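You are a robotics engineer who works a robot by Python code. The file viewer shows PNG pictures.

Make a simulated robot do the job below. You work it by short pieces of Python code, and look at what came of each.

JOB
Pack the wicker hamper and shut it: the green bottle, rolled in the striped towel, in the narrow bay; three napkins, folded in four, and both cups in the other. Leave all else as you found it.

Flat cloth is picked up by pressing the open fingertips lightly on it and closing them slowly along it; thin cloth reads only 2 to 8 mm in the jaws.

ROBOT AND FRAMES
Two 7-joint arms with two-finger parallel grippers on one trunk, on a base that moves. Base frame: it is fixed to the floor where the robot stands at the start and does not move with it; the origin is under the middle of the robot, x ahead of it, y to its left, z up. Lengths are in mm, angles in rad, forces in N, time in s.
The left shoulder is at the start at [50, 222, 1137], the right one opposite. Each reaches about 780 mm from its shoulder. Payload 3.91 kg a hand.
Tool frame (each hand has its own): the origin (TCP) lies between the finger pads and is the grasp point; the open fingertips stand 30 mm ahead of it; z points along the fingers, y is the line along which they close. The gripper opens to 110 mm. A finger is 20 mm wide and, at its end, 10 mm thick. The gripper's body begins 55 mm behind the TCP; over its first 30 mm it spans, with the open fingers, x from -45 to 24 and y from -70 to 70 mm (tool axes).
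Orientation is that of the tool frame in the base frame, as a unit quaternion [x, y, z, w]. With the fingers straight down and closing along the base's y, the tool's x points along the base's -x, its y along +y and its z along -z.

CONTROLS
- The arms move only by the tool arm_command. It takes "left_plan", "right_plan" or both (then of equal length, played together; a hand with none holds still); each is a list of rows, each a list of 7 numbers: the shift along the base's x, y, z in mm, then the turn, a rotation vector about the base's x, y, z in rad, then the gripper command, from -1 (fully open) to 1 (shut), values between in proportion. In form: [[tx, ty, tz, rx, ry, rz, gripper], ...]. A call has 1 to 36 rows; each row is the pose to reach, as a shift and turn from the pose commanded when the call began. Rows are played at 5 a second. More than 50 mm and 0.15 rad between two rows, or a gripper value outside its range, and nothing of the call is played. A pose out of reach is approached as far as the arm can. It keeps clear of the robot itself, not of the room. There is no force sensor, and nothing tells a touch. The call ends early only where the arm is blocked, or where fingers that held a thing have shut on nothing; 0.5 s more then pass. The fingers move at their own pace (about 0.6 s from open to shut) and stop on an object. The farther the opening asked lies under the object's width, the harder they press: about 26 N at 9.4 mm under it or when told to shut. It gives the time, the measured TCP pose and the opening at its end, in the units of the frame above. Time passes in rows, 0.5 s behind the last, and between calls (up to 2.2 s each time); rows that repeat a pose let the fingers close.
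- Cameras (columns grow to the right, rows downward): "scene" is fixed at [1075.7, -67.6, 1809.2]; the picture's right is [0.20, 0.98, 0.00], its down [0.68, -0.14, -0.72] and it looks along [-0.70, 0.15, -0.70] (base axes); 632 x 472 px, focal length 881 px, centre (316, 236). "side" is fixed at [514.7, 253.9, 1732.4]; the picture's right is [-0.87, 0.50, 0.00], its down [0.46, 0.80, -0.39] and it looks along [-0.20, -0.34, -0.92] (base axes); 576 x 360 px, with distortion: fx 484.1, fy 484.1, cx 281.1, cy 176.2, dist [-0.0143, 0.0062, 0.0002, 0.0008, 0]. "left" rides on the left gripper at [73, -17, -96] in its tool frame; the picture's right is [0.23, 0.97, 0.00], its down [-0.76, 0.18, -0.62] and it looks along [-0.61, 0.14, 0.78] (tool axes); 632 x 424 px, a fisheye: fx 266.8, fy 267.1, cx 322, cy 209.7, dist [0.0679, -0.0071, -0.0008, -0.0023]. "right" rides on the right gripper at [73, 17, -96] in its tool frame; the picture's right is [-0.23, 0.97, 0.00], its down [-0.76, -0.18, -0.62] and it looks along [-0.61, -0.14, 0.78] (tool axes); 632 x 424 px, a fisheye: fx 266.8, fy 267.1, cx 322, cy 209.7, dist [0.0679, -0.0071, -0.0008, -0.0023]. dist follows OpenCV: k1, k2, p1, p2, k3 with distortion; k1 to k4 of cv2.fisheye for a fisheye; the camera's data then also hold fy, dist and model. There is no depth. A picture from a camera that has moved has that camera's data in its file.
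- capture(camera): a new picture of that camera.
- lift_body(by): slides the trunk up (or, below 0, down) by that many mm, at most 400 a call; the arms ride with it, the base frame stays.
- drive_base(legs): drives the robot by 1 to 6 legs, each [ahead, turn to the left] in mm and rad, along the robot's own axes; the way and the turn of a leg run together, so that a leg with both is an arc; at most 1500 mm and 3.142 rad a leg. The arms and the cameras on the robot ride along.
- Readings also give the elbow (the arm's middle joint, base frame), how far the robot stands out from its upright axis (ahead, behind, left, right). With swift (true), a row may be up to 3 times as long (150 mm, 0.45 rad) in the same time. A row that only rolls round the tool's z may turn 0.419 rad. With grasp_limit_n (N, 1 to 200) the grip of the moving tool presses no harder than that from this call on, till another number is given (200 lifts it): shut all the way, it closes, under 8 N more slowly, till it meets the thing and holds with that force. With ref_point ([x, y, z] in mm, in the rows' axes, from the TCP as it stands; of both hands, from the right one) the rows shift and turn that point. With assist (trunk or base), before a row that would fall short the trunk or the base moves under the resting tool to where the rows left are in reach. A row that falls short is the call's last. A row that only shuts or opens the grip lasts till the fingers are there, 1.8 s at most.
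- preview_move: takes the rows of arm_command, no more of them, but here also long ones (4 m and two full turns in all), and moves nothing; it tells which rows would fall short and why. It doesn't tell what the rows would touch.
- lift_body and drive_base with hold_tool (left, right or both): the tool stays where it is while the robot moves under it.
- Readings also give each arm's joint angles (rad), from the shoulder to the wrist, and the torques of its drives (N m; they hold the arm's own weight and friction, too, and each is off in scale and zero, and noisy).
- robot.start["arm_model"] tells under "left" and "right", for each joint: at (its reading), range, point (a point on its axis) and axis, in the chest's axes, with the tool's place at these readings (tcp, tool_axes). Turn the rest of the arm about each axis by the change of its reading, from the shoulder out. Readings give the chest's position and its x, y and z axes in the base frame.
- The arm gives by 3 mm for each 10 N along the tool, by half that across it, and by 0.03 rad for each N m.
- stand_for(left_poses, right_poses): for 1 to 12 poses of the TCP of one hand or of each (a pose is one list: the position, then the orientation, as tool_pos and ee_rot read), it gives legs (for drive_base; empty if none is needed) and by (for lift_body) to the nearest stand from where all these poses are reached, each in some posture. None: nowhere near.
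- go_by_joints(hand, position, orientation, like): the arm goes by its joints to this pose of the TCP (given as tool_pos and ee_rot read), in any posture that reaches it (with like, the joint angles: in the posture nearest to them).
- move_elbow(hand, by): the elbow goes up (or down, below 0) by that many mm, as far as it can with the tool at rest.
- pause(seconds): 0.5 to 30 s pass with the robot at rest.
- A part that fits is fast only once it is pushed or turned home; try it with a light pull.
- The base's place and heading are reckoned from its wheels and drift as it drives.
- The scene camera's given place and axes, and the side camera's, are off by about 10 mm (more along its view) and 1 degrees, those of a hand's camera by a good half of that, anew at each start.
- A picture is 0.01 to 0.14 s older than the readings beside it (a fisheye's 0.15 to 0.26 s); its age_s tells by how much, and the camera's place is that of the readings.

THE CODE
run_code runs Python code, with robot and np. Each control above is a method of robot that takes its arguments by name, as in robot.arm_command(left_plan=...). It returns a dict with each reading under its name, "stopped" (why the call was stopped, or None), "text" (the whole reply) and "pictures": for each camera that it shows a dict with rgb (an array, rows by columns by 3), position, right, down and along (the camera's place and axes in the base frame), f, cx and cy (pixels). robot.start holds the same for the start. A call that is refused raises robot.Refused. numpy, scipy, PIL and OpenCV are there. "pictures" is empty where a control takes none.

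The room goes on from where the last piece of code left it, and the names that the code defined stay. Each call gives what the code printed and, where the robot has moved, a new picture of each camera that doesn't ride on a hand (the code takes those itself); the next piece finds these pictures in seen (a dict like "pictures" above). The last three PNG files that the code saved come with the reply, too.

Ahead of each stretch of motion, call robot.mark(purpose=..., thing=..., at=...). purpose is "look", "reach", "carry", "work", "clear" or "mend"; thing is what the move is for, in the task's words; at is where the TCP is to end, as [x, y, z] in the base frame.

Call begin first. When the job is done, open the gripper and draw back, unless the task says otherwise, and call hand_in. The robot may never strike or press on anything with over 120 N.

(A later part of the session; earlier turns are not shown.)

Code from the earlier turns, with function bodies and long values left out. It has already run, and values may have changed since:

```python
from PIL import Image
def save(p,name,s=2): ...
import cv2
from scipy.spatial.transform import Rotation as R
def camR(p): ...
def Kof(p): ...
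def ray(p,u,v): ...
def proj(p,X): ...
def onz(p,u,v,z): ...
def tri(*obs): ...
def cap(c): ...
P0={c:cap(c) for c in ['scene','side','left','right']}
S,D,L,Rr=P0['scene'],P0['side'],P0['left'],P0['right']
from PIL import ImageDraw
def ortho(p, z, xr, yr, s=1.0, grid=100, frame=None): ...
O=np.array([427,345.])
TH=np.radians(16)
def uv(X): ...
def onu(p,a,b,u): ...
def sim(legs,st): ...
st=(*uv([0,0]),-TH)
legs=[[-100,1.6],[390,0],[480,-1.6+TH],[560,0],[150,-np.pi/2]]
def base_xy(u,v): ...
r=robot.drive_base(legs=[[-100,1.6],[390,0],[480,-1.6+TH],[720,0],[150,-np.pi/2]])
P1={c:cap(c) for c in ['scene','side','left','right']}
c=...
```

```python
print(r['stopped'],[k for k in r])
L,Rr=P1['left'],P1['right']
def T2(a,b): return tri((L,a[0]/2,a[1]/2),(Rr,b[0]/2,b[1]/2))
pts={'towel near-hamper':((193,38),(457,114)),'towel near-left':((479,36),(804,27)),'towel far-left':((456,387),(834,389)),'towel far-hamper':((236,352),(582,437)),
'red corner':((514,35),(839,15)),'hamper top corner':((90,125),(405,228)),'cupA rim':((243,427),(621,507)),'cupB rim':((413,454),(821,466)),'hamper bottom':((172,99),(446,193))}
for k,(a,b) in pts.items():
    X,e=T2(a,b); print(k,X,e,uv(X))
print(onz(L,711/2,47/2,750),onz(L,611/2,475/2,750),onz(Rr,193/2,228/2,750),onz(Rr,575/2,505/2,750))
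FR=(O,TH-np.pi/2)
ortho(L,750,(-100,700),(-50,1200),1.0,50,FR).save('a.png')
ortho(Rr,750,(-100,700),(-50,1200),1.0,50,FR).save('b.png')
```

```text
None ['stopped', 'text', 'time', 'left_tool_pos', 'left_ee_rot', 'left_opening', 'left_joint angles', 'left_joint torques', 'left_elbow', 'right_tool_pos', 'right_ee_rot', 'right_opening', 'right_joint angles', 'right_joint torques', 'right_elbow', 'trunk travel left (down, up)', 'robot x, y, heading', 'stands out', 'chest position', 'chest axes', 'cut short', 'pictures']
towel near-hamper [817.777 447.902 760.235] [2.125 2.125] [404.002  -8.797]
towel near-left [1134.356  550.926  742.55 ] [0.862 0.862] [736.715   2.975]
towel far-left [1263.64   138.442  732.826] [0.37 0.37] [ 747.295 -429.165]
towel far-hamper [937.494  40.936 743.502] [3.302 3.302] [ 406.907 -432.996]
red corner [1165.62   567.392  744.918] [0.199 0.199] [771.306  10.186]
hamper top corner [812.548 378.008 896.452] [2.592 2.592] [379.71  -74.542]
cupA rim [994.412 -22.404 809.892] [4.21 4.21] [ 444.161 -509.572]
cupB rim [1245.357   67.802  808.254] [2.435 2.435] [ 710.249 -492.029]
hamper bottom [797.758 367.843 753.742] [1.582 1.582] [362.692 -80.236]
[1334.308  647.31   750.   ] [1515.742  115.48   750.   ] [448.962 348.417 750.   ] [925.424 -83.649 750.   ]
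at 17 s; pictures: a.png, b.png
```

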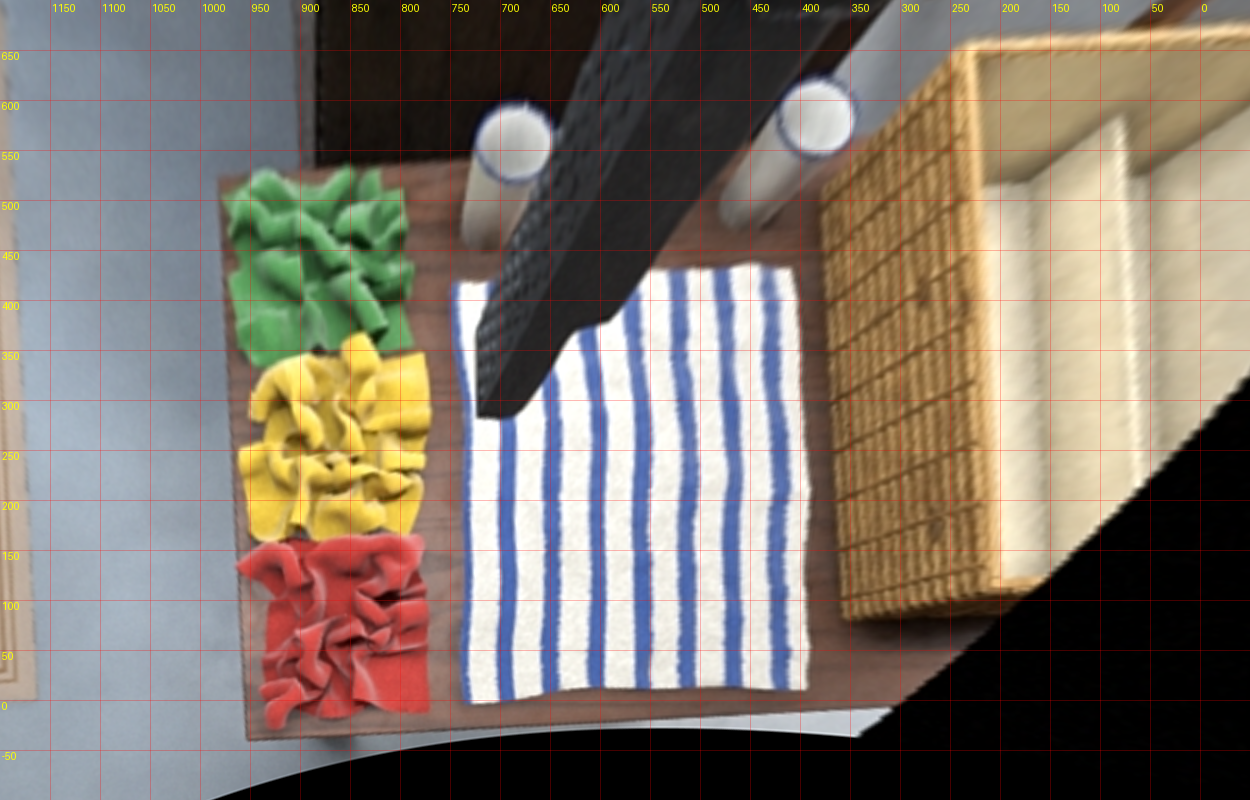

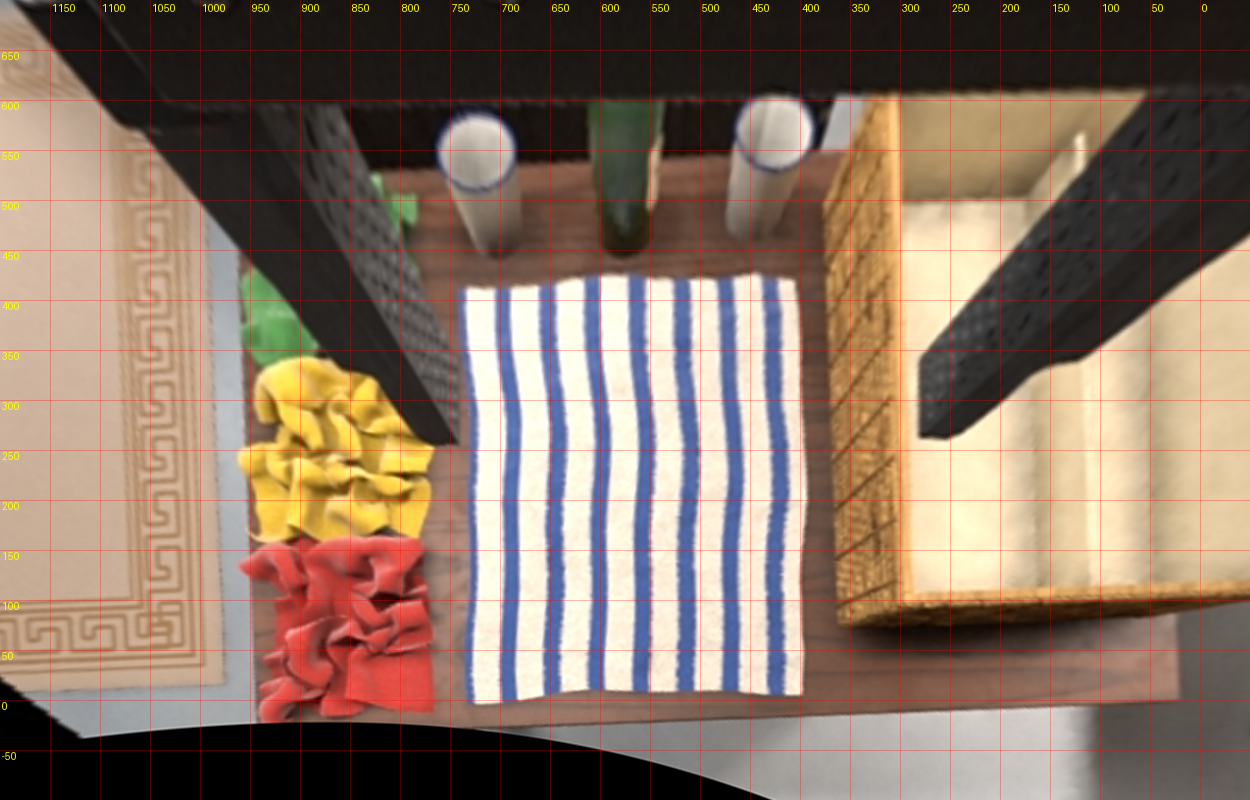

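```python
S,D=P0['scene'],P0['side']
def T3(a,b): return tri((S,a[0]/2,a[1]/2),(D,b[0]/2,b[1]/2))
print('pelvis front right',T3((272,450),(796,165)))
print('pelvis front left',T3((600,410),(950,366)))
print('led right',T3((372,211),(830,102)),'led left',T3((488,199),(891,175)))
print('knee yellow top',T3((282,615),(730,240)))
print('hamper',[ (tri((S,481,422),(P0['left'],652/2,300/2)))])
# hamper from the side camera
for n,px,z in [('hinge far corner',(270,425),895),('divider top far',(195,535),860),('floor far hinge',(297,467),760),('floor far front',(65,688),760),('rim far front',(0,678),895)]:
    X=onz(D,px[0]/2,px[1]/2,z); print(n,X,uv(X))
im=Image.fromarray(P1['right']['rgb'][60:330,0:330]).resize((1320,1080),Image.LANCZOS); im.save('a.png')
im=Image.fromarray(P1['left']['rgb'][0:250,200:380]).resize((900,1250),Image.LANCZOS); im.save('b.png')
im=Image.fromarray(P1['right']['rgb'][180:290,270:450]).resize((1260,770),Image.LANCZOS); im.save('c.png')
```

```text
pelvis front right (array([ -17.263, -147.063,  815.512]), array([5.986, 5.986]))
pelvis front left (array([-19.894, 128.613, 804.791]), array([4.796, 4.796]))
led right (array([ 108.627,  -43.965, 1127.654]), array([4.341, 4.341])) led left (array([ 108.716,   32.127, 1126.745]), array([5.191, 5.191]))
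knee yellow top (array([  33.256, -162.085,  669.295]), array([5.561, 5.561]))
hamper [(array([504.352, 276.443, 874.96 ]), array([13.718, 13.718]))]
hinge far corner [ 603.672 -126.374  895.   ] [  39.9   -501.811]
divider top far [708.536 -78.856 860.   ] [ 153.799 -485.038]
floor far hinge [ 611.839 -130.994  760.   ] [  46.477 -508.503]
floor far front [893.775 -40.654 760.   ] [ 342.392 -499.375]
rim far front [885.55  -34.134 895.   ] [ 336.283 -490.84 ]
at 17 s; pictures: a.png, b.png, c.png
```

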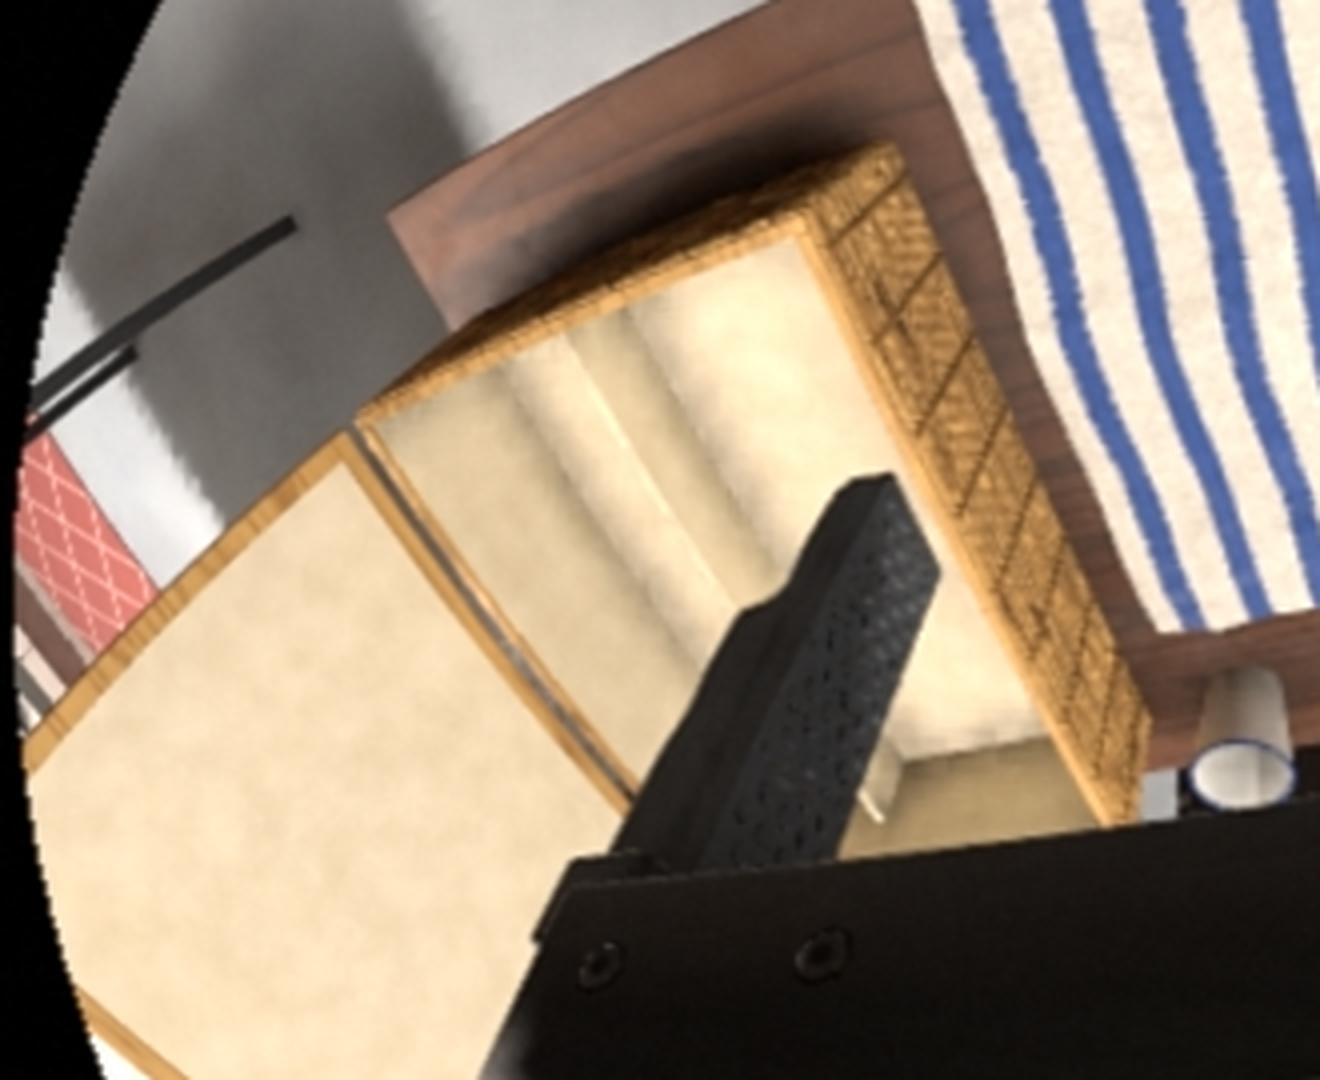

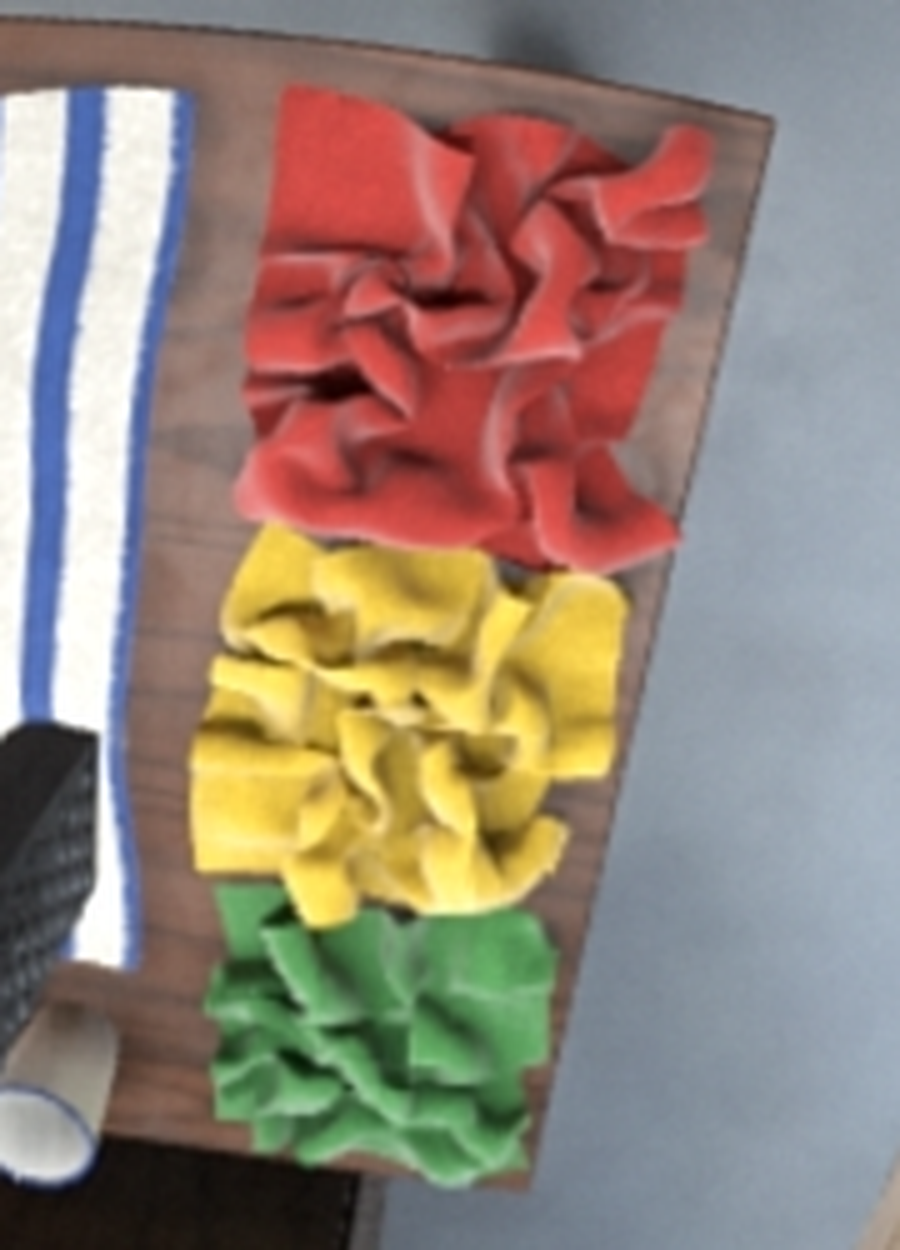

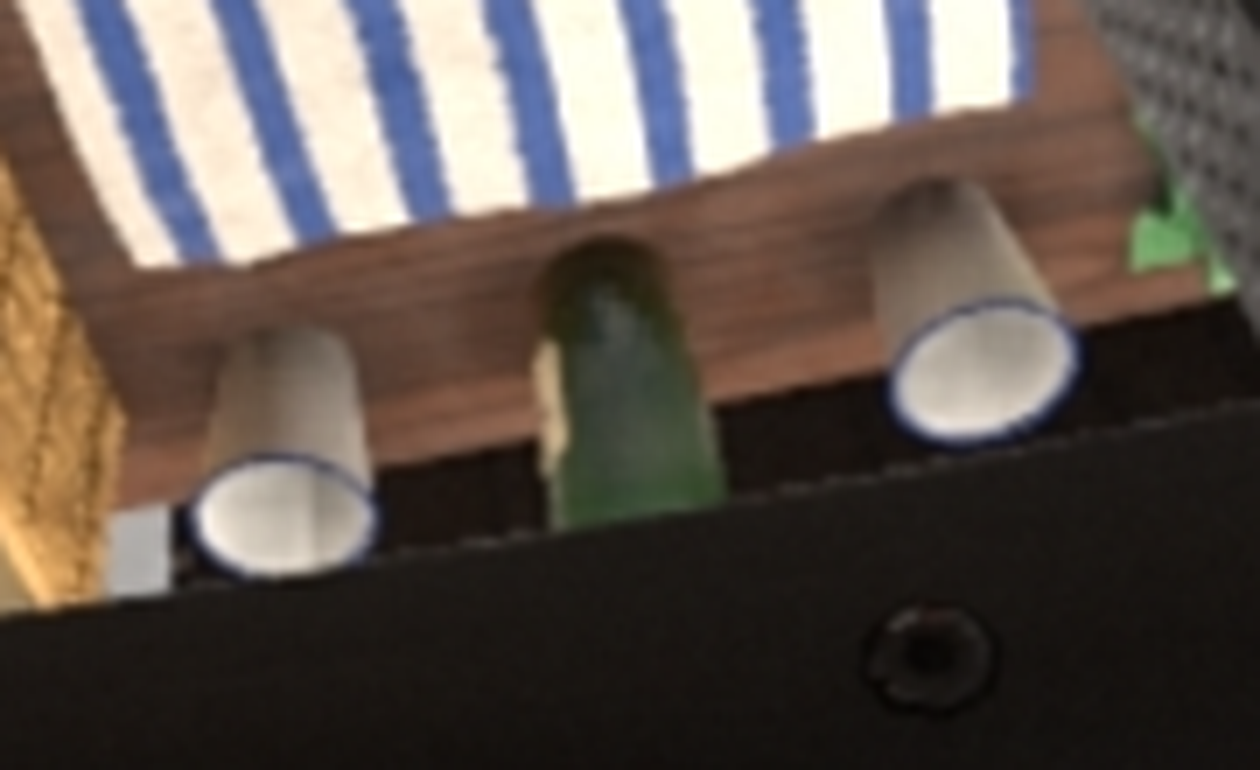

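```python
d=ray(D,308,182); t=(-165-D['position'][1])/d[1]; print('knee front',D['position']+t*d)
# work frame: X ahead over the table, Y to the left, origin at the near right table corner
WO=np.array([449.,348.,0]); WA=np.radians(18.5-90); RW=R.from_euler('z',WA)
def toW(p): return RW.inv().apply(np.asarray(p,float)-WO)
def toB(p): return RW.apply(np.asarray(p,float))+WO
FR=(WO[:2],WA)
print('robot',toW([964.4,838.7,0]), 'table corners',toW([1334,647,750]),toW([1516,115,750]))
robot.mark(purpose="reach",thing="the green bottle",at=list(toB([260,540,1189])))
r=robot.drive_base(legs=[[135,0.031]])
print(r['text'],r['stopped'])
print('robot',toW([*r['robot x, y, heading'][:2],0]),toW(r['left_tool_pos']),toW(r['right_tool_pos']))
P2={c:cap(c) for c in ['left','right']}
save(P2['left'],'left.png');save(P2['right'],'right.png')
```

```text
knee front [ 184.988 -165.     453.576]
robot [-301.804  644.467    0.   ] table corners [ -2.734 934.141 750.   ] [559.523 937.929 750.   ]
time: 18.7
left_tool_pos: [1370.5, 434.5, 1208.3]
left_ee_rot: [0.579, 0.815, 0.0, 0.001]
left_opening: 109.8
left_joint angles: [-0.417, 2.37, 0.885, 1.674, 2.325, -1.738, 0.688]
left_joint torques: [8.01, 3.96, 4.61, -3.25, 0.03, 0.05, 0.01]
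left_elbow: [1454.0, 704.0, 1336.0]
right_tool_pos: [1049.3, 310.9, 1188.5]
right_ee_rot: [0.581, 0.814, 0.0, 0.0]
right_opening: 109.8
right_joint angles: [2.354, 0.461, -1.801, 1.588, -0.876, 1.703, -2.047]
right_joint torques: [14.71, 0.02, 3.24, -4.12, -0.19, -0.07, 0.12]
right_elbow: [770.0, 368.0, 1328.0]
trunk travel left (down, up): [-379.0, 104.0]
robot x, y, heading: [1008.0, 712.0, -1.24]
stands out: [440.0, 290.0, 490.0, 400.0]
chest position: [1008.4, 711.9, 1136.7]
chest axes: [[0.3257, -0.9455, -0.0004], [0.9455, 0.3257, -0.0001], [0.0002, -0.0003, 1.0]] None
robot [-167.817  645.612    0.   ] [ 210.366  901.327 1208.3  ] [ 225.661  557.507 1188.5  ]
at 19 s; pictures: scene, side, left.png, right.png
```

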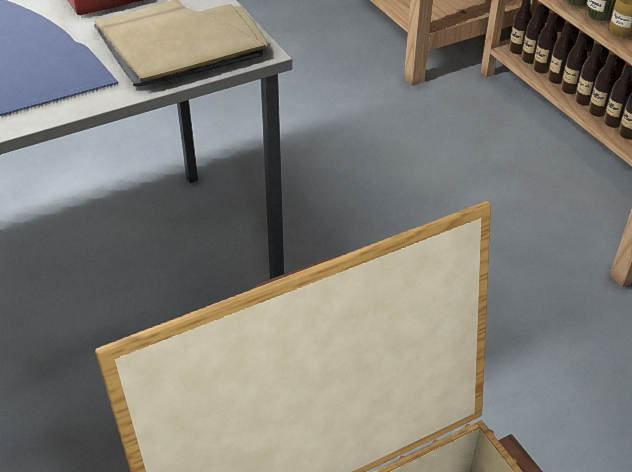

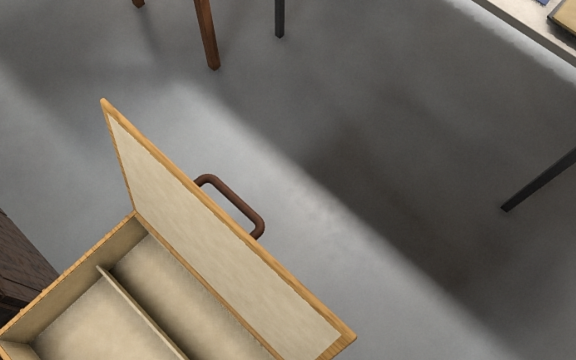

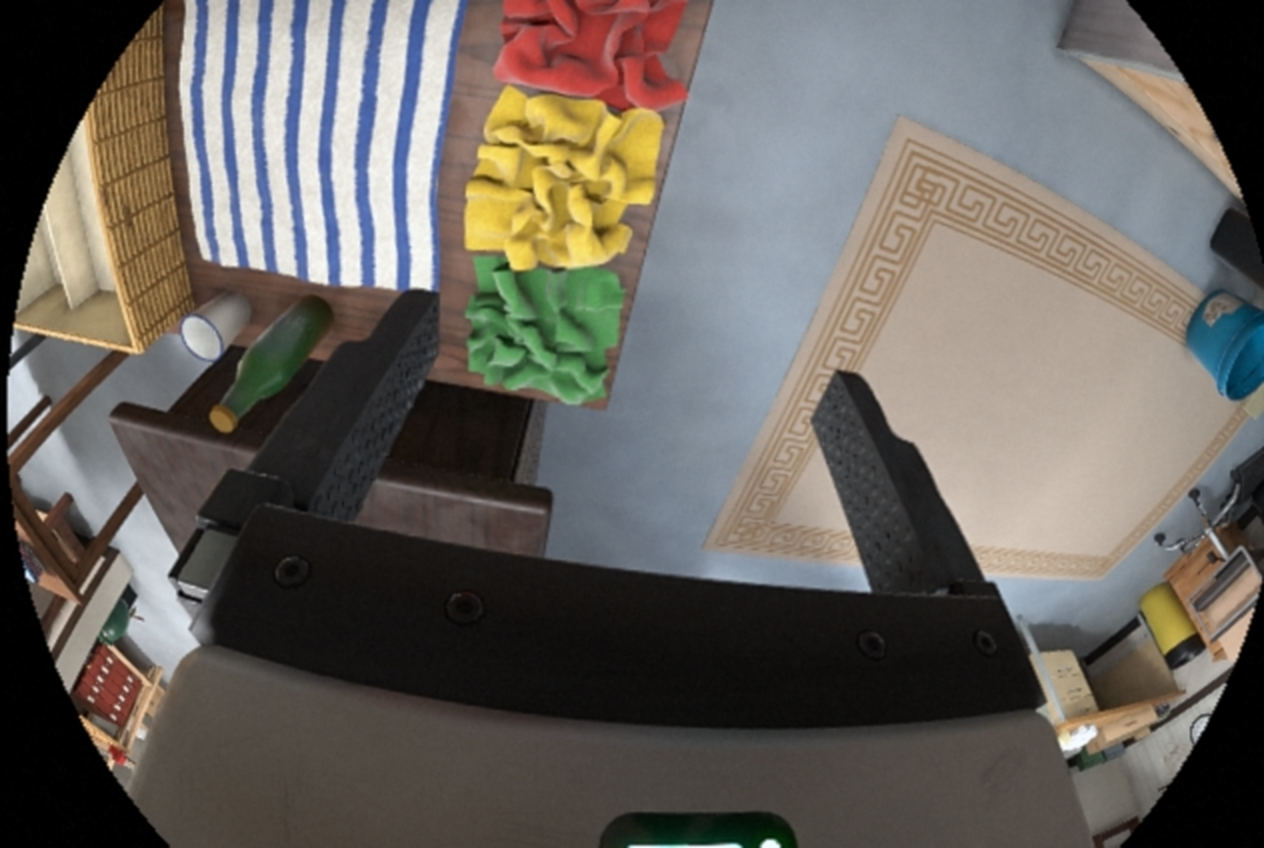

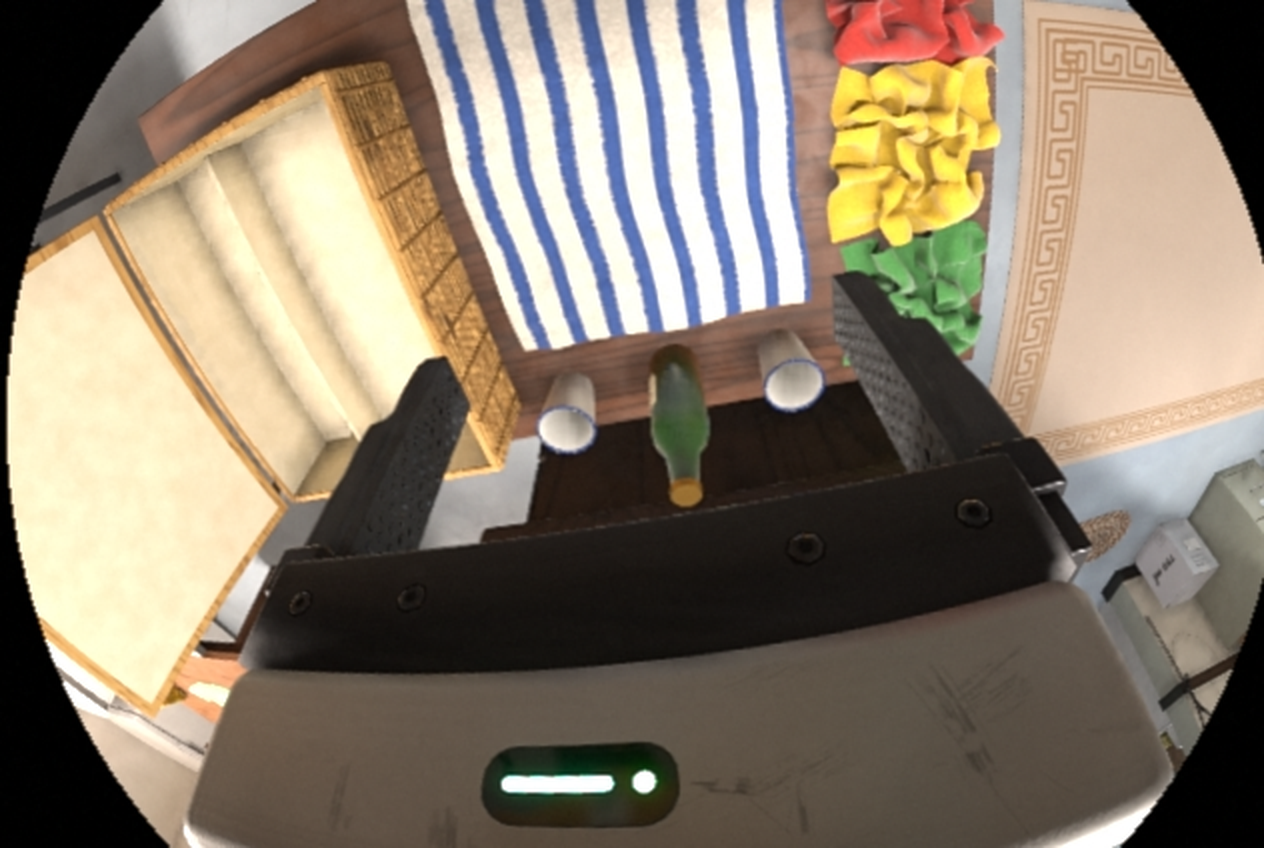

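```python
last=r
def pose(h,rr=None):
    rr=rr or last
    return toW(rr[h+'_tool_pos']), RW.inv()*R.from_quat(rr[h+'_ee_rot'])
def camW(p,h=None,rr=None):
    q=dict(p); q['position']=toW(p['position'])
    for k in('right','down','along'): q[k]=RW.inv().apply(p[k])
    if h:
        q['hand']=h; q['tp'],q['tR']=pose(h,rr); q['open']=(rr or last)[h+'_opening']
    return q
RAW={}
RAW['L2']=camW(P2['left'],'left');RAW['R2']=camW(P2['right'],'right')
def crop(p,box,s,marks=None,grid=0):
    x0,y0,x1,y1=box
    im=Image.fromarray(p['rgb'][y0:y1,x0:x1].astype(np.uint8)).resize(((x1-x0)*s,(y1-y0)*s),Image.BICUBIC); d=ImageDraw.Draw(im,'RGBA')
    f=lambda u,v:((u+.5-x0)*s,(v+.5-y0)*s)
    if grid:
        for u in range(-(-x0//grid)*grid,x1,grid): d.line([f(u,y0),f(u,y1)],fill=(0,255,255,70)); d.text((f(u,y0)[0]+2,2),str(u),fill=(255,0,255))
        for v in range(-(-y0//grid)*grid,y1,grid): d.line([f(x0,v),f(x1,v)],fill=(0,255,255,70)); d.text((2,f(x0,v)[1]+2),str(v),fill=(255,0,255))
    if marks is not None:
        for u,v in marks:
            a,b=f(u,v); d.ellipse([a-2,b-2,a+2,b+2],fill=(255,0,0,255))
    return im
def hcat(ims):
    o=Image.new('RGB',(sum(i.width for i in ims),max(i.height for i in ims))); x=0
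    for i in ims: o.paste(i,(x,0)); x+=i.width
    return o
def vcat(ims):
    o=Image.new('RGB',(max(i.width for i in ims),sum(i.height for i in ims))); y=0
    for i in ims: o.paste(i,(0,y)); y+=i.height
    return o
tips=np.array([[x,y,30] for x in(-10,10) for y in(-65,-55,55,65)],float)
rows=[]
for k,boxes in(('L2',[(175,130,235,200),(395,170,455,240)]),('R2',[(190,165,250,235),(405,120,465,190)])):
    p=RAW[k]; m=proj(p,p['tp']+p['tR'].apply(tips)); print(k,m, p['tR'].inv().apply(p['position']-p['tp']), p['tR'].inv().apply([p['right'],p['down'],p['along']]))
    rows.append(hcat([crop(p,b,9,m,10) for b in boxes]))
vcat(rows).save('a.png')
```

```text
L2 [[206.31  167.633]
 [222.96  170.569]
 [405.616 205.749]
 [419.644 208.676]
 [206.107 135.471]
 [223.961 138.39 ]
 [419.24  178.959]
 [433.837 182.635]] [ 73.386 -17.037 -96.14 ] [[ 0.227  0.974  0.001]
 [-0.761  0.178 -0.624]
 [-0.608  0.141  0.782]]
R2 [[223.394 208.718]
 [237.427 205.801]
 [420.553 170.684]
 [437.269 167.752]
 [209.137 182.638]
 [223.735 178.967]
 [419.549 138.407]
 [437.482 135.491]] [ 73.207  17.438 -95.7  ] [[-0.227  0.974 -0.001]
 [-0.761 -0.177 -0.625]
 [-0.608 -0.141  0.781]]
at 19 s; pictures: a.png
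```

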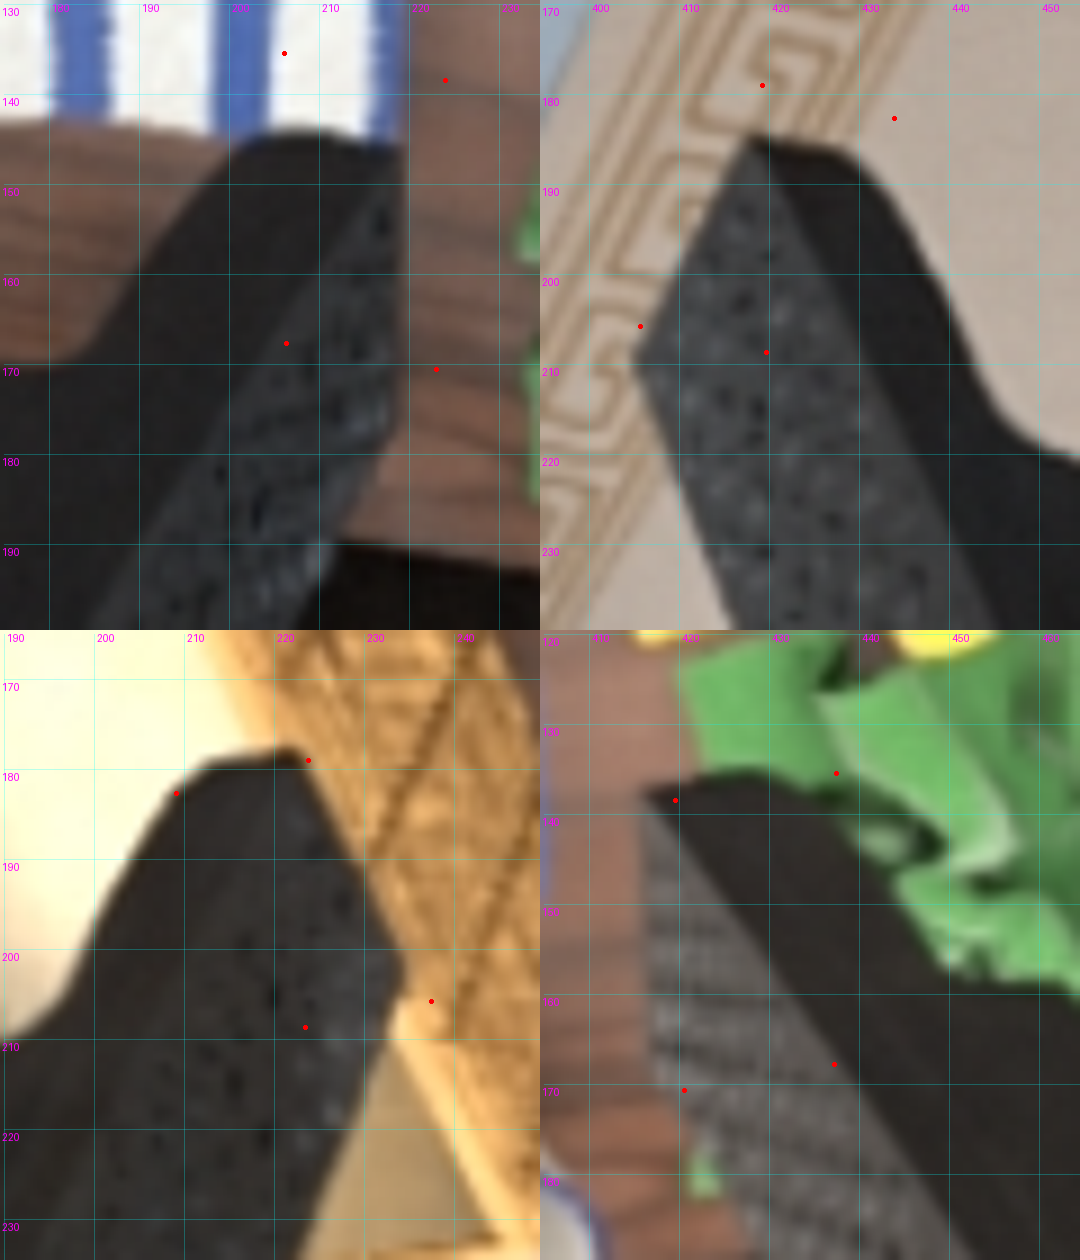

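```python
from scipy.optimize import least_squares
r1={'left_tool_pos':[1319.1,548.9,1208.5],'left_ee_rot':[0.594,0.804,-0.001,0.001],'right_tool_pos':[993.6,437.3,1188.8],'right_ee_rot':[0.596,0.803,0,0.001],'left_opening':109.8,'right_opening':109.8}
RAW['L1']=camW(P1['left'],'left',r1);RAW['R1']=camW(P1['right'],'right',r1)
CAL={'left':np.zeros(6),'right':np.zeros(6)}; ODO=np.zeros(3)
def fix(p,cal=None,odo=None):
    c=(cal or CAL)[p['hand']]; q=dict(p); M=camR(p)
    q['position']=p['position']+M@c[:3]; M=M@R.from_rotvec(c[3:]).as_matrix()
    if odo is not None:
        Z=R.from_euler('z',odo[2]); c0=np.array([-300,645,0]); q['position']=Z.apply(q['position']-c0)+c0+[odo[0],odo[1],0]; M=Z.as_matrix()@M
    q['right'],q['down'],q['along']=M.T; return q
def view(k,cal=None,odo=None): return fix(RAW[k],cal,(ODO if odo is None else odo) if k in('L1','R1') else None)
FT=np.array([[9.6,-55,30],[-9.6,-55,30],[9.6,55,30],[-9.6,55,30]])
FO={'L2':np.array([(219.3,145.5),(218.5,176.5),(418,184.5),(404.5,209)]),'R2':np.array([(222.5,177.5),(234.5,202.5),(415.5,137.3),(417,169)])}
# mask of own gripper in each hand camera
def gmask(p):
    m=np.ones((424,632),np.uint8)
    if p['hand']=='left': poly=[(0,424),(0,330),(75,280),(110,228),(165,165),(200,138),(226,140),(226,185),(190,255),(425,285),(398,210),(416,178),(438,182),(465,220),(505,290),(560,330),(632,424)]
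    else: poly=[(0,424),(110,330),(135,270),(178,208),(210,173),(228,172),(242,205),(216,268),(445,230),(410,175),(410,130),(440,132),(478,160),(540,225),(560,290),(632,424)]
    cv2.fillPoly(m,[np.array(poly)],0); yy,xx=np.mgrid[:424,:632]; m[np.hypot(xx-322,yy-210)>305]=0
    return m
def match(ka,kb,z=750,xr=(-20,570),yr=(370,950),s=0.8,win=21,thr=0.85,n=250,srch=14):
    out=[];ims=[]
    xs=np.arange(xr[1],xr[0],-1/s); ys=np.arange(yr[1],yr[0],-1/s); X,Y=np.meshgrid(xs,ys,indexing='ij')
    for k in(ka,kb):
        p=view(k); u=proj(p,np.stack([X,Y,np.full_like(X,z)],-1)).astype(np.float32)
        im=cv2.remap(p['rgb'].astype(np.uint8),u[...,0],u[...,1],cv2.INTER_CUBIC); m=cv2.remap(gmask(p),u[...,0],u[...,1],cv2.INTER_NEAREST)
        ims.append((cv2.GaussianBlur(im,(0,0),1.2),cv2.erode(m,np.ones((win,win),np.uint8),borderValue=0),p))
    (A,ma,pa),(B,mb,pb)=ims; h=win//2
    g=cv2.goodFeaturesToTrack(cv2.cvtColor(A,cv2.COLOR_RGB2GRAY),n,0.02,10,mask=ma*mb,blockSize=9)
    for x,y in ([] if g is None else g[:,0].astype(int)):
        if min(x,y)<h+srch or x+h+srch>=A.shape[1] or y+h+srch>=A.shape[0]: continue
        c=cv2.matchTemplate(B[y-h-srch:y+h+srch+1,x-h-srch:x+h+srch+1],A[y-h:y+h+1,x-h:x+h+1],cv2.TM_CCOEFF_NORMED)
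        j,i=np.unravel_index(c.argmax(),c.shape)
        if c[j,i]<thr or min(i,j)==0 or max(i,j)==2*srch: continue
        dx=.5*(c[j,i-1]-c[j,i+1])/(c[j,i-1]-2*c[j,i]+c[j,i+1]); dy=.5*(c[j-1,i]-c[j+1,i])/(c[j-1,i]-2*c[j,i]+c[j+1,i])
        Hs=np.array([[c[j,i-1]-2*c[j,i]+c[j,i+1],(c[j+1,i+1]+c[j-1,i-1]-c[j+1,i-1]-c[j-1,i+1])/4],[0,c[j-1,i]-2*c[j,i]+c[j+1,i]]]); Hs[1,0]=Hs[0,1]
        if np.linalg.eigvalsh(-Hs)[0]<0.006: continue
        w=lambda x,y:np.array([xr[1]-y/s,yr[1]-x/s,z])
        out.append((ka,proj(pa,w(x,y)),kb,proj(pb,w(x+i-srch+dx,y+j-srch+dy))))
    return out
def rays(p,U):
    x=(U[:,0]-p['cx'])/p['f']; y=(U[:,1]-p['cy'])/p['fy']; td=np.hypot(x,y); k=p['dist']; t=td.copy()
    for i in range(8): t-=(t*(1+k[0]*t**2+k[1]*t**4+k[2]*t**6+k[3]*t**8)-td)/(1+3*k[0]*t**2+5*k[1]*t**4+7*k[2]*t**6+9*k[3]*t**8)
    return np.stack([np.sin(t)*x/td,np.sin(t)*y/td,np.cos(t)],1)@camR(p).T
def tri2(pa,Ua,pb,Ub):
    a,b=rays(pa,Ua),rays(pb,Ub); w=pb['position']-pa['position']; ab=(a*b).sum(1)
    ta=(a@w-ab*(b@w))/(1-ab**2); tb=(ab*(a@w)-b@w)/(1-ab**2)
    Xa=pa['position']+a*ta[:,None]; Xb=pb['position']+b*tb[:,None]; nn=np.cross(a,b); nn/=np.linalg.norm(nn,axis=1)[:,None]
    return (Xa+Xb)/2,((Xb-Xa)*nn).sum(1)/(ta+tb)*2*267/1.41
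MS=[]; MULTI=[]
def adjust():
    global CAL,ODO
    def res(x):
        cal={'left':x[:6],'right':x[6:12]}; o=[x[:3]/4,x[3:6]/0.008,x[6:9]/4,x[9:12]/0.008,x[12:14]/5,x[14:15]/0.01]
        for k,U in FO.items():
            p=view(k,cal); o.append((proj(p,p['tp']+p['tR'].apply(FT))-U).ravel()/0.5)
        for M in MS:
            if not M: continue
            X,e=tri2(view(M[0][0],cal,x[12:15]),np.array([m[1] for m in M]),view(M[0][2],cal,x[12:15]),np.array([m[3] for m in M])); o.append(e/0.6)
        for obs in MULTI:
            V=[(view(k,cal,x[12:15]),u,v) for k,u,v in obs]; X,_=tri(*V)
            o.append(np.concatenate([proj(p,X)-[u,v] for p,u,v in V])/0.6)
        return np.concatenate(o)
    s=least_squares(res,np.r_[CAL['left'],CAL['right'],ODO],loss='soft_l1',x_scale=np.r_[[1]*3,[.003]*3,[1]*3,[.003]*3,1,1,.003])
    CAL={'left':s.x[:6],'right':s.x[6:12]}; ODO=s.x[12:15]; print(CAL,ODO,'rms',np.sqrt(np.mean(s.fun**2)),len(s.fun),'fingers',s.fun[15:31]*.5)
adjust()
MS=[match(a,b) for a,b in[('L2','R2'),('L1','R1'),('L1','L2'),('R1','R2'),('L1','R2'),('L2','R1')]]
print([len(m) for m in MS]); adjust()
for M in MS:
    X,e=tri2(view(M[0][0]),np.array([m[1] for m in M]),view(M[0][2]),np.array([m[3] for m in M])); t=(X[:,1]<725)&(X[:,0]<450)
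    print(M[0][0],M[0][2],'err',np.median(abs(e)),'towel z',np.percentile(X[t,2],[20,50,80]) if t.any() else None,t.sum())
```

```text
{'left': array([ 1.122, -3.556,  2.024, -0.001,  0.002,  0.009]), 'right': array([ 1.843,  1.248, -1.275, -0.   , -0.   , -0.004])} [0. 0. 0.] rms 0.648956235705508 31 fingers [-0.171 -0.087  0.318 -0.09  -0.242 -0.308  0.143  1.026 -0.466 -0.265
  0.515  0.402  0.169  0.329 -0.178 -0.484]
[47, 63, 132, 76, 39, 34]
{'left': array([ 1.1  , -3.412,  2.098, -0.   ,  0.002,  0.008]), 'right': array([ 1.091,  2.077, -1.324,  0.005,  0.004, -0.004])} [-0.183 -0.643 -0.001] rms 0.667179320317414 422 fingers [-0.19  -0.127  0.279 -0.1   -0.211 -0.264  0.17   1.094 -0.359 -0.334
  0.514  0.455  0.165  0.379 -0.231 -0.447]
L2 R2 err 0.2159036166394993 towel z [735.323 736.669 737.036] 8
L1 R1 err 0.17123967881994334 towel z [738.302 739.909 741.867] 17
L1 L2 err 0.171191389197229 towel z [737.415 738.618 739.667] 4
R1 R2 err 0.14043571462280102 towel z [733.258 735.067 737.206] 14
L1 R2 err 0.259575446250027 towel z [736.99  738.129 739.77 ] 4
L2 R1 err 0.19332129856698413 towel z [735.948 736.776 737.15 ] 8
at 19 s; pictures: none, as the robot has not moved
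```

```python
L,Rr=view('L2'),view('R2')
hcat([crop(L,(80,130,180,230),7,None,10),crop(Rr,(260,160,420,260),7,None,10)]).save('a.png')
vcat([hcat([crop(L,(0,110,110,190),6,None,10),crop(Rr,(110,170,270,260),6,None,10)]),crop(Rr,(30,20,210,130),6,None,10)]).save('b.png')
```

```text
at 19 s; pictures: a.png, b.png
```

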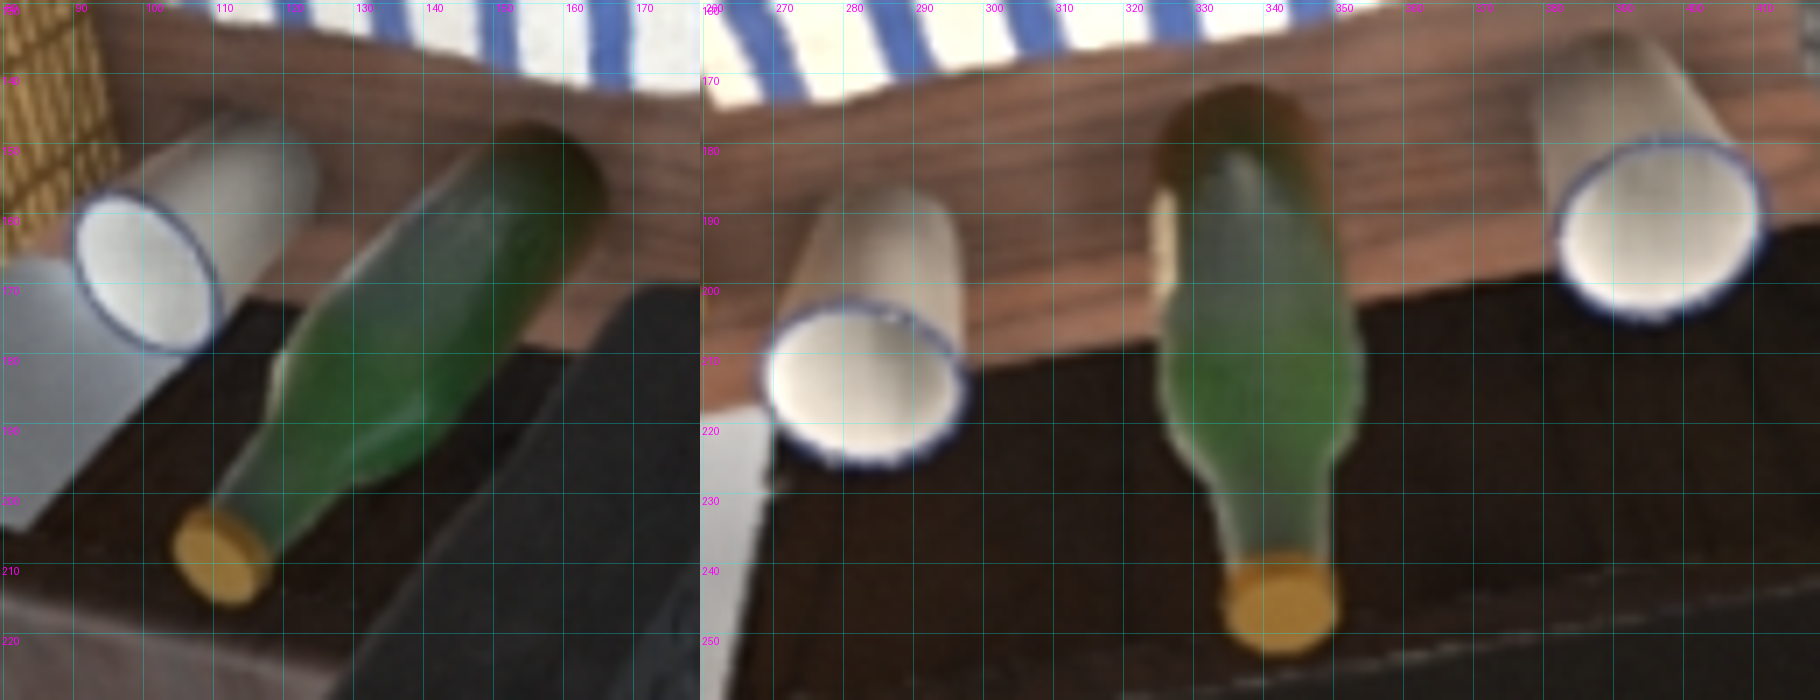

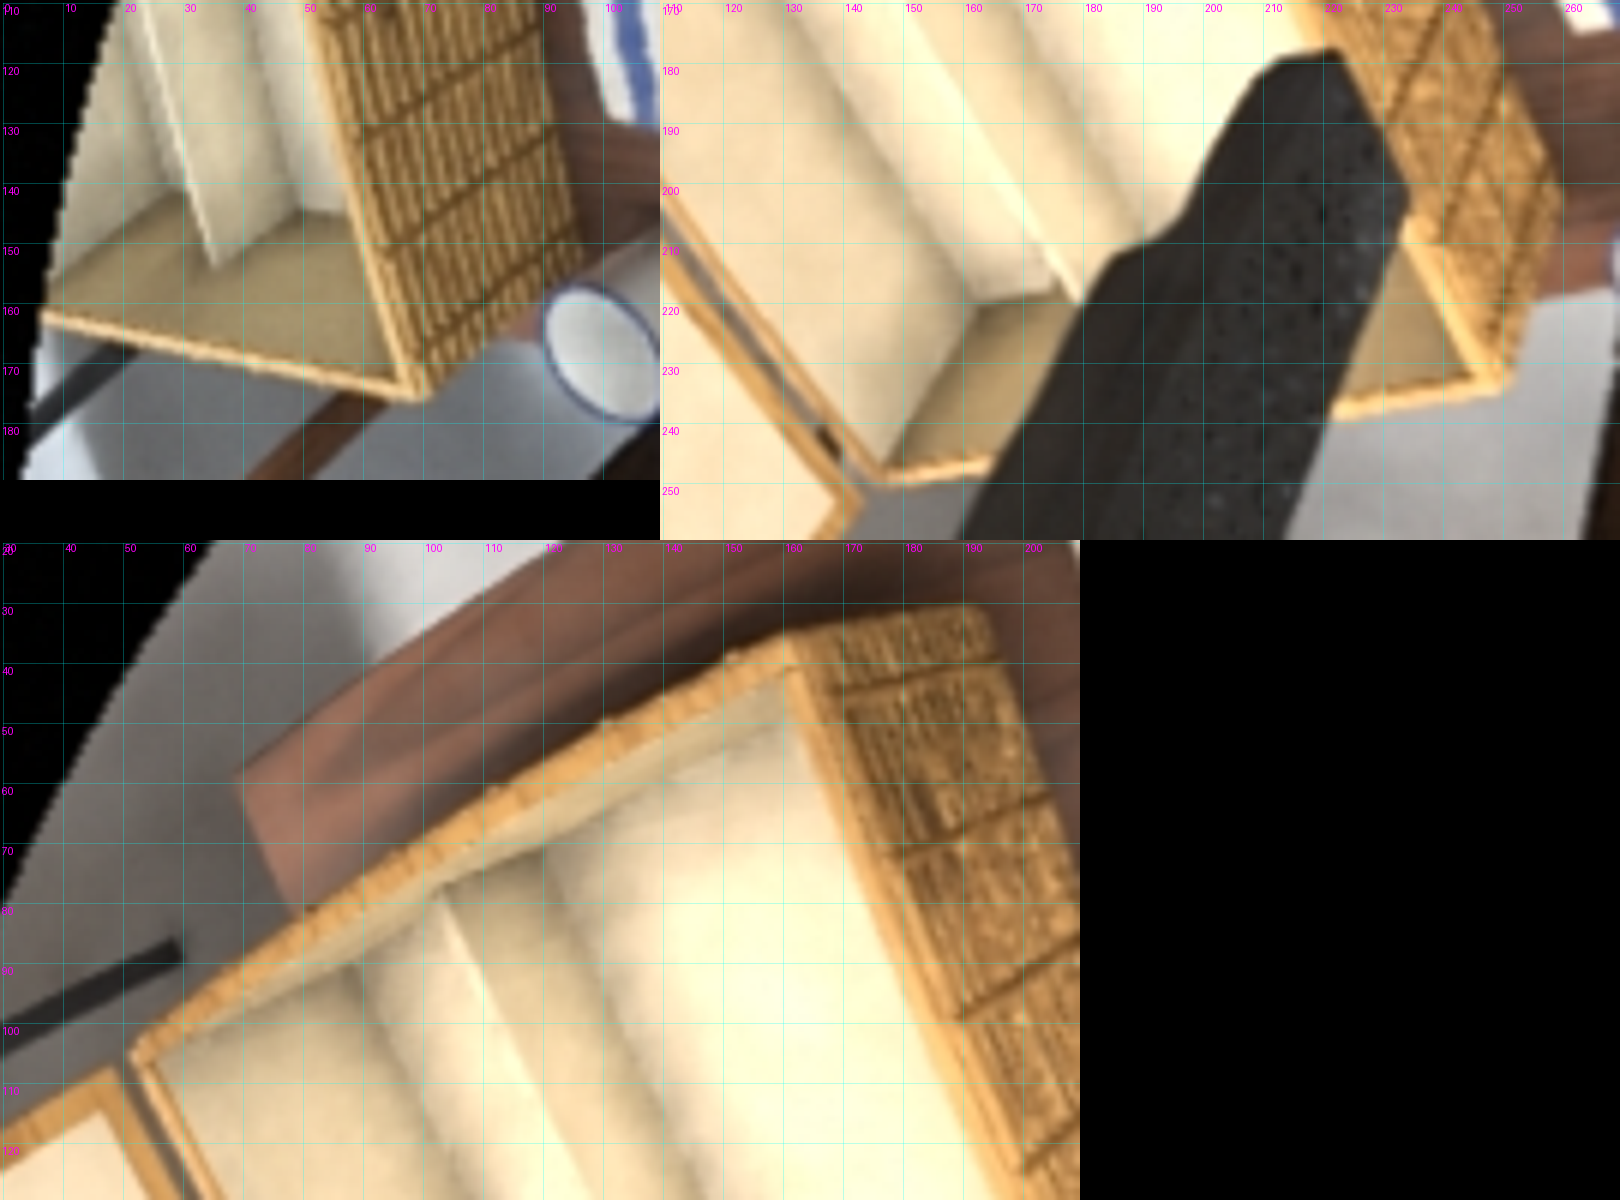

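```python
ZT=735
print('cap',tri((L,110.3,210.2),(Rr,342.5,247)))
print('cupA',tri((L,100.5,168.5),(Rr,282.8,214.2)))
print('cupB',tri((view('L1'),206.3,226.8),(Rr,396.7,192.2),(view('R1'),410,232.7)))
print('hamper far-front rim',tri((L,69.5,175.8),(Rr,249.5,234.5)))
zr=tri((L,69.5,175.8),(Rr,249.5,234.5))[0][2]
for n,px in [('rim near-front',(161.5,35)),('rim near-hinge',(51,105)),('rim far-hinge',(145.5,250.5))]: print(n,onz(Rr,*px,zr))
print('floor far-hinge',onz(Rr,161.5,219.5,745),'divider foot far',onz(L,49,144.5,745),'divider foot near',onz(Rr,120,71.5,745))
d=ray(L,35.5,154); X0=onz(L,49,144.5,745); print('divider top',L['position']+d*(X0[0]-L['position'][0])/d[0])
print('towel',[onz(view('R1'),a/2-.25,b/2-.25,737) for a,b in[(457,114),(804,27),(834,389),(582,437)]])
def circ(c,rad,n=24): a=np.linspace(0,2*np.pi,n,endpoint=False); return np.array(c)+rad*np.stack([np.cos(a),np.sin(a),0*a],1)
c=tri((L,110.3,210.2),(Rr,342.5,247))[0]
m=np.vstack([circ([c[0],c[1],ZT],28),circ([c[0],c[1],ZT+130],28),circ(c,13.5)])
hcat([crop(L,(80,130,180,230),7,proj(L,m)),crop(Rr,(260,160,420,260),7,proj(Rr,m))]).save('a.png')
```

```text
cap (array([504.737, 537.414, 951.995]), array([0.487, 0.487]))
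cupA (array([514.769, 404.384, 810.953]), array([0.097, 0.097]))
cupB (array([510.096, 668.167, 809.368]), array([0.501, 0.606, 0.107]))
hamper far-front rim (array([523.353, 325.558, 853.031]), array([0.289, 0.289]))
rim near-front [ 86.757 328.14  853.031]
rim near-hinge [ 86.529  -2.051 853.031]
rim far-hinge [524.425  -0.879 853.031]
floor far-hinge [506.611  12.488 745.   ] divider foot far [511.593 134.042 745.   ] divider foot near [ 98.13  132.615 745.   ]
divider top [511.593 130.82  803.297]
towel [array([ 18.889, 373.406, 737.   ]), array([ 22.736, 717.351, 737.   ]), array([450.09 , 707.954, 737.   ]), array([445.173, 367.439, 737.   ])]
at 19 s; pictures: a.png
```

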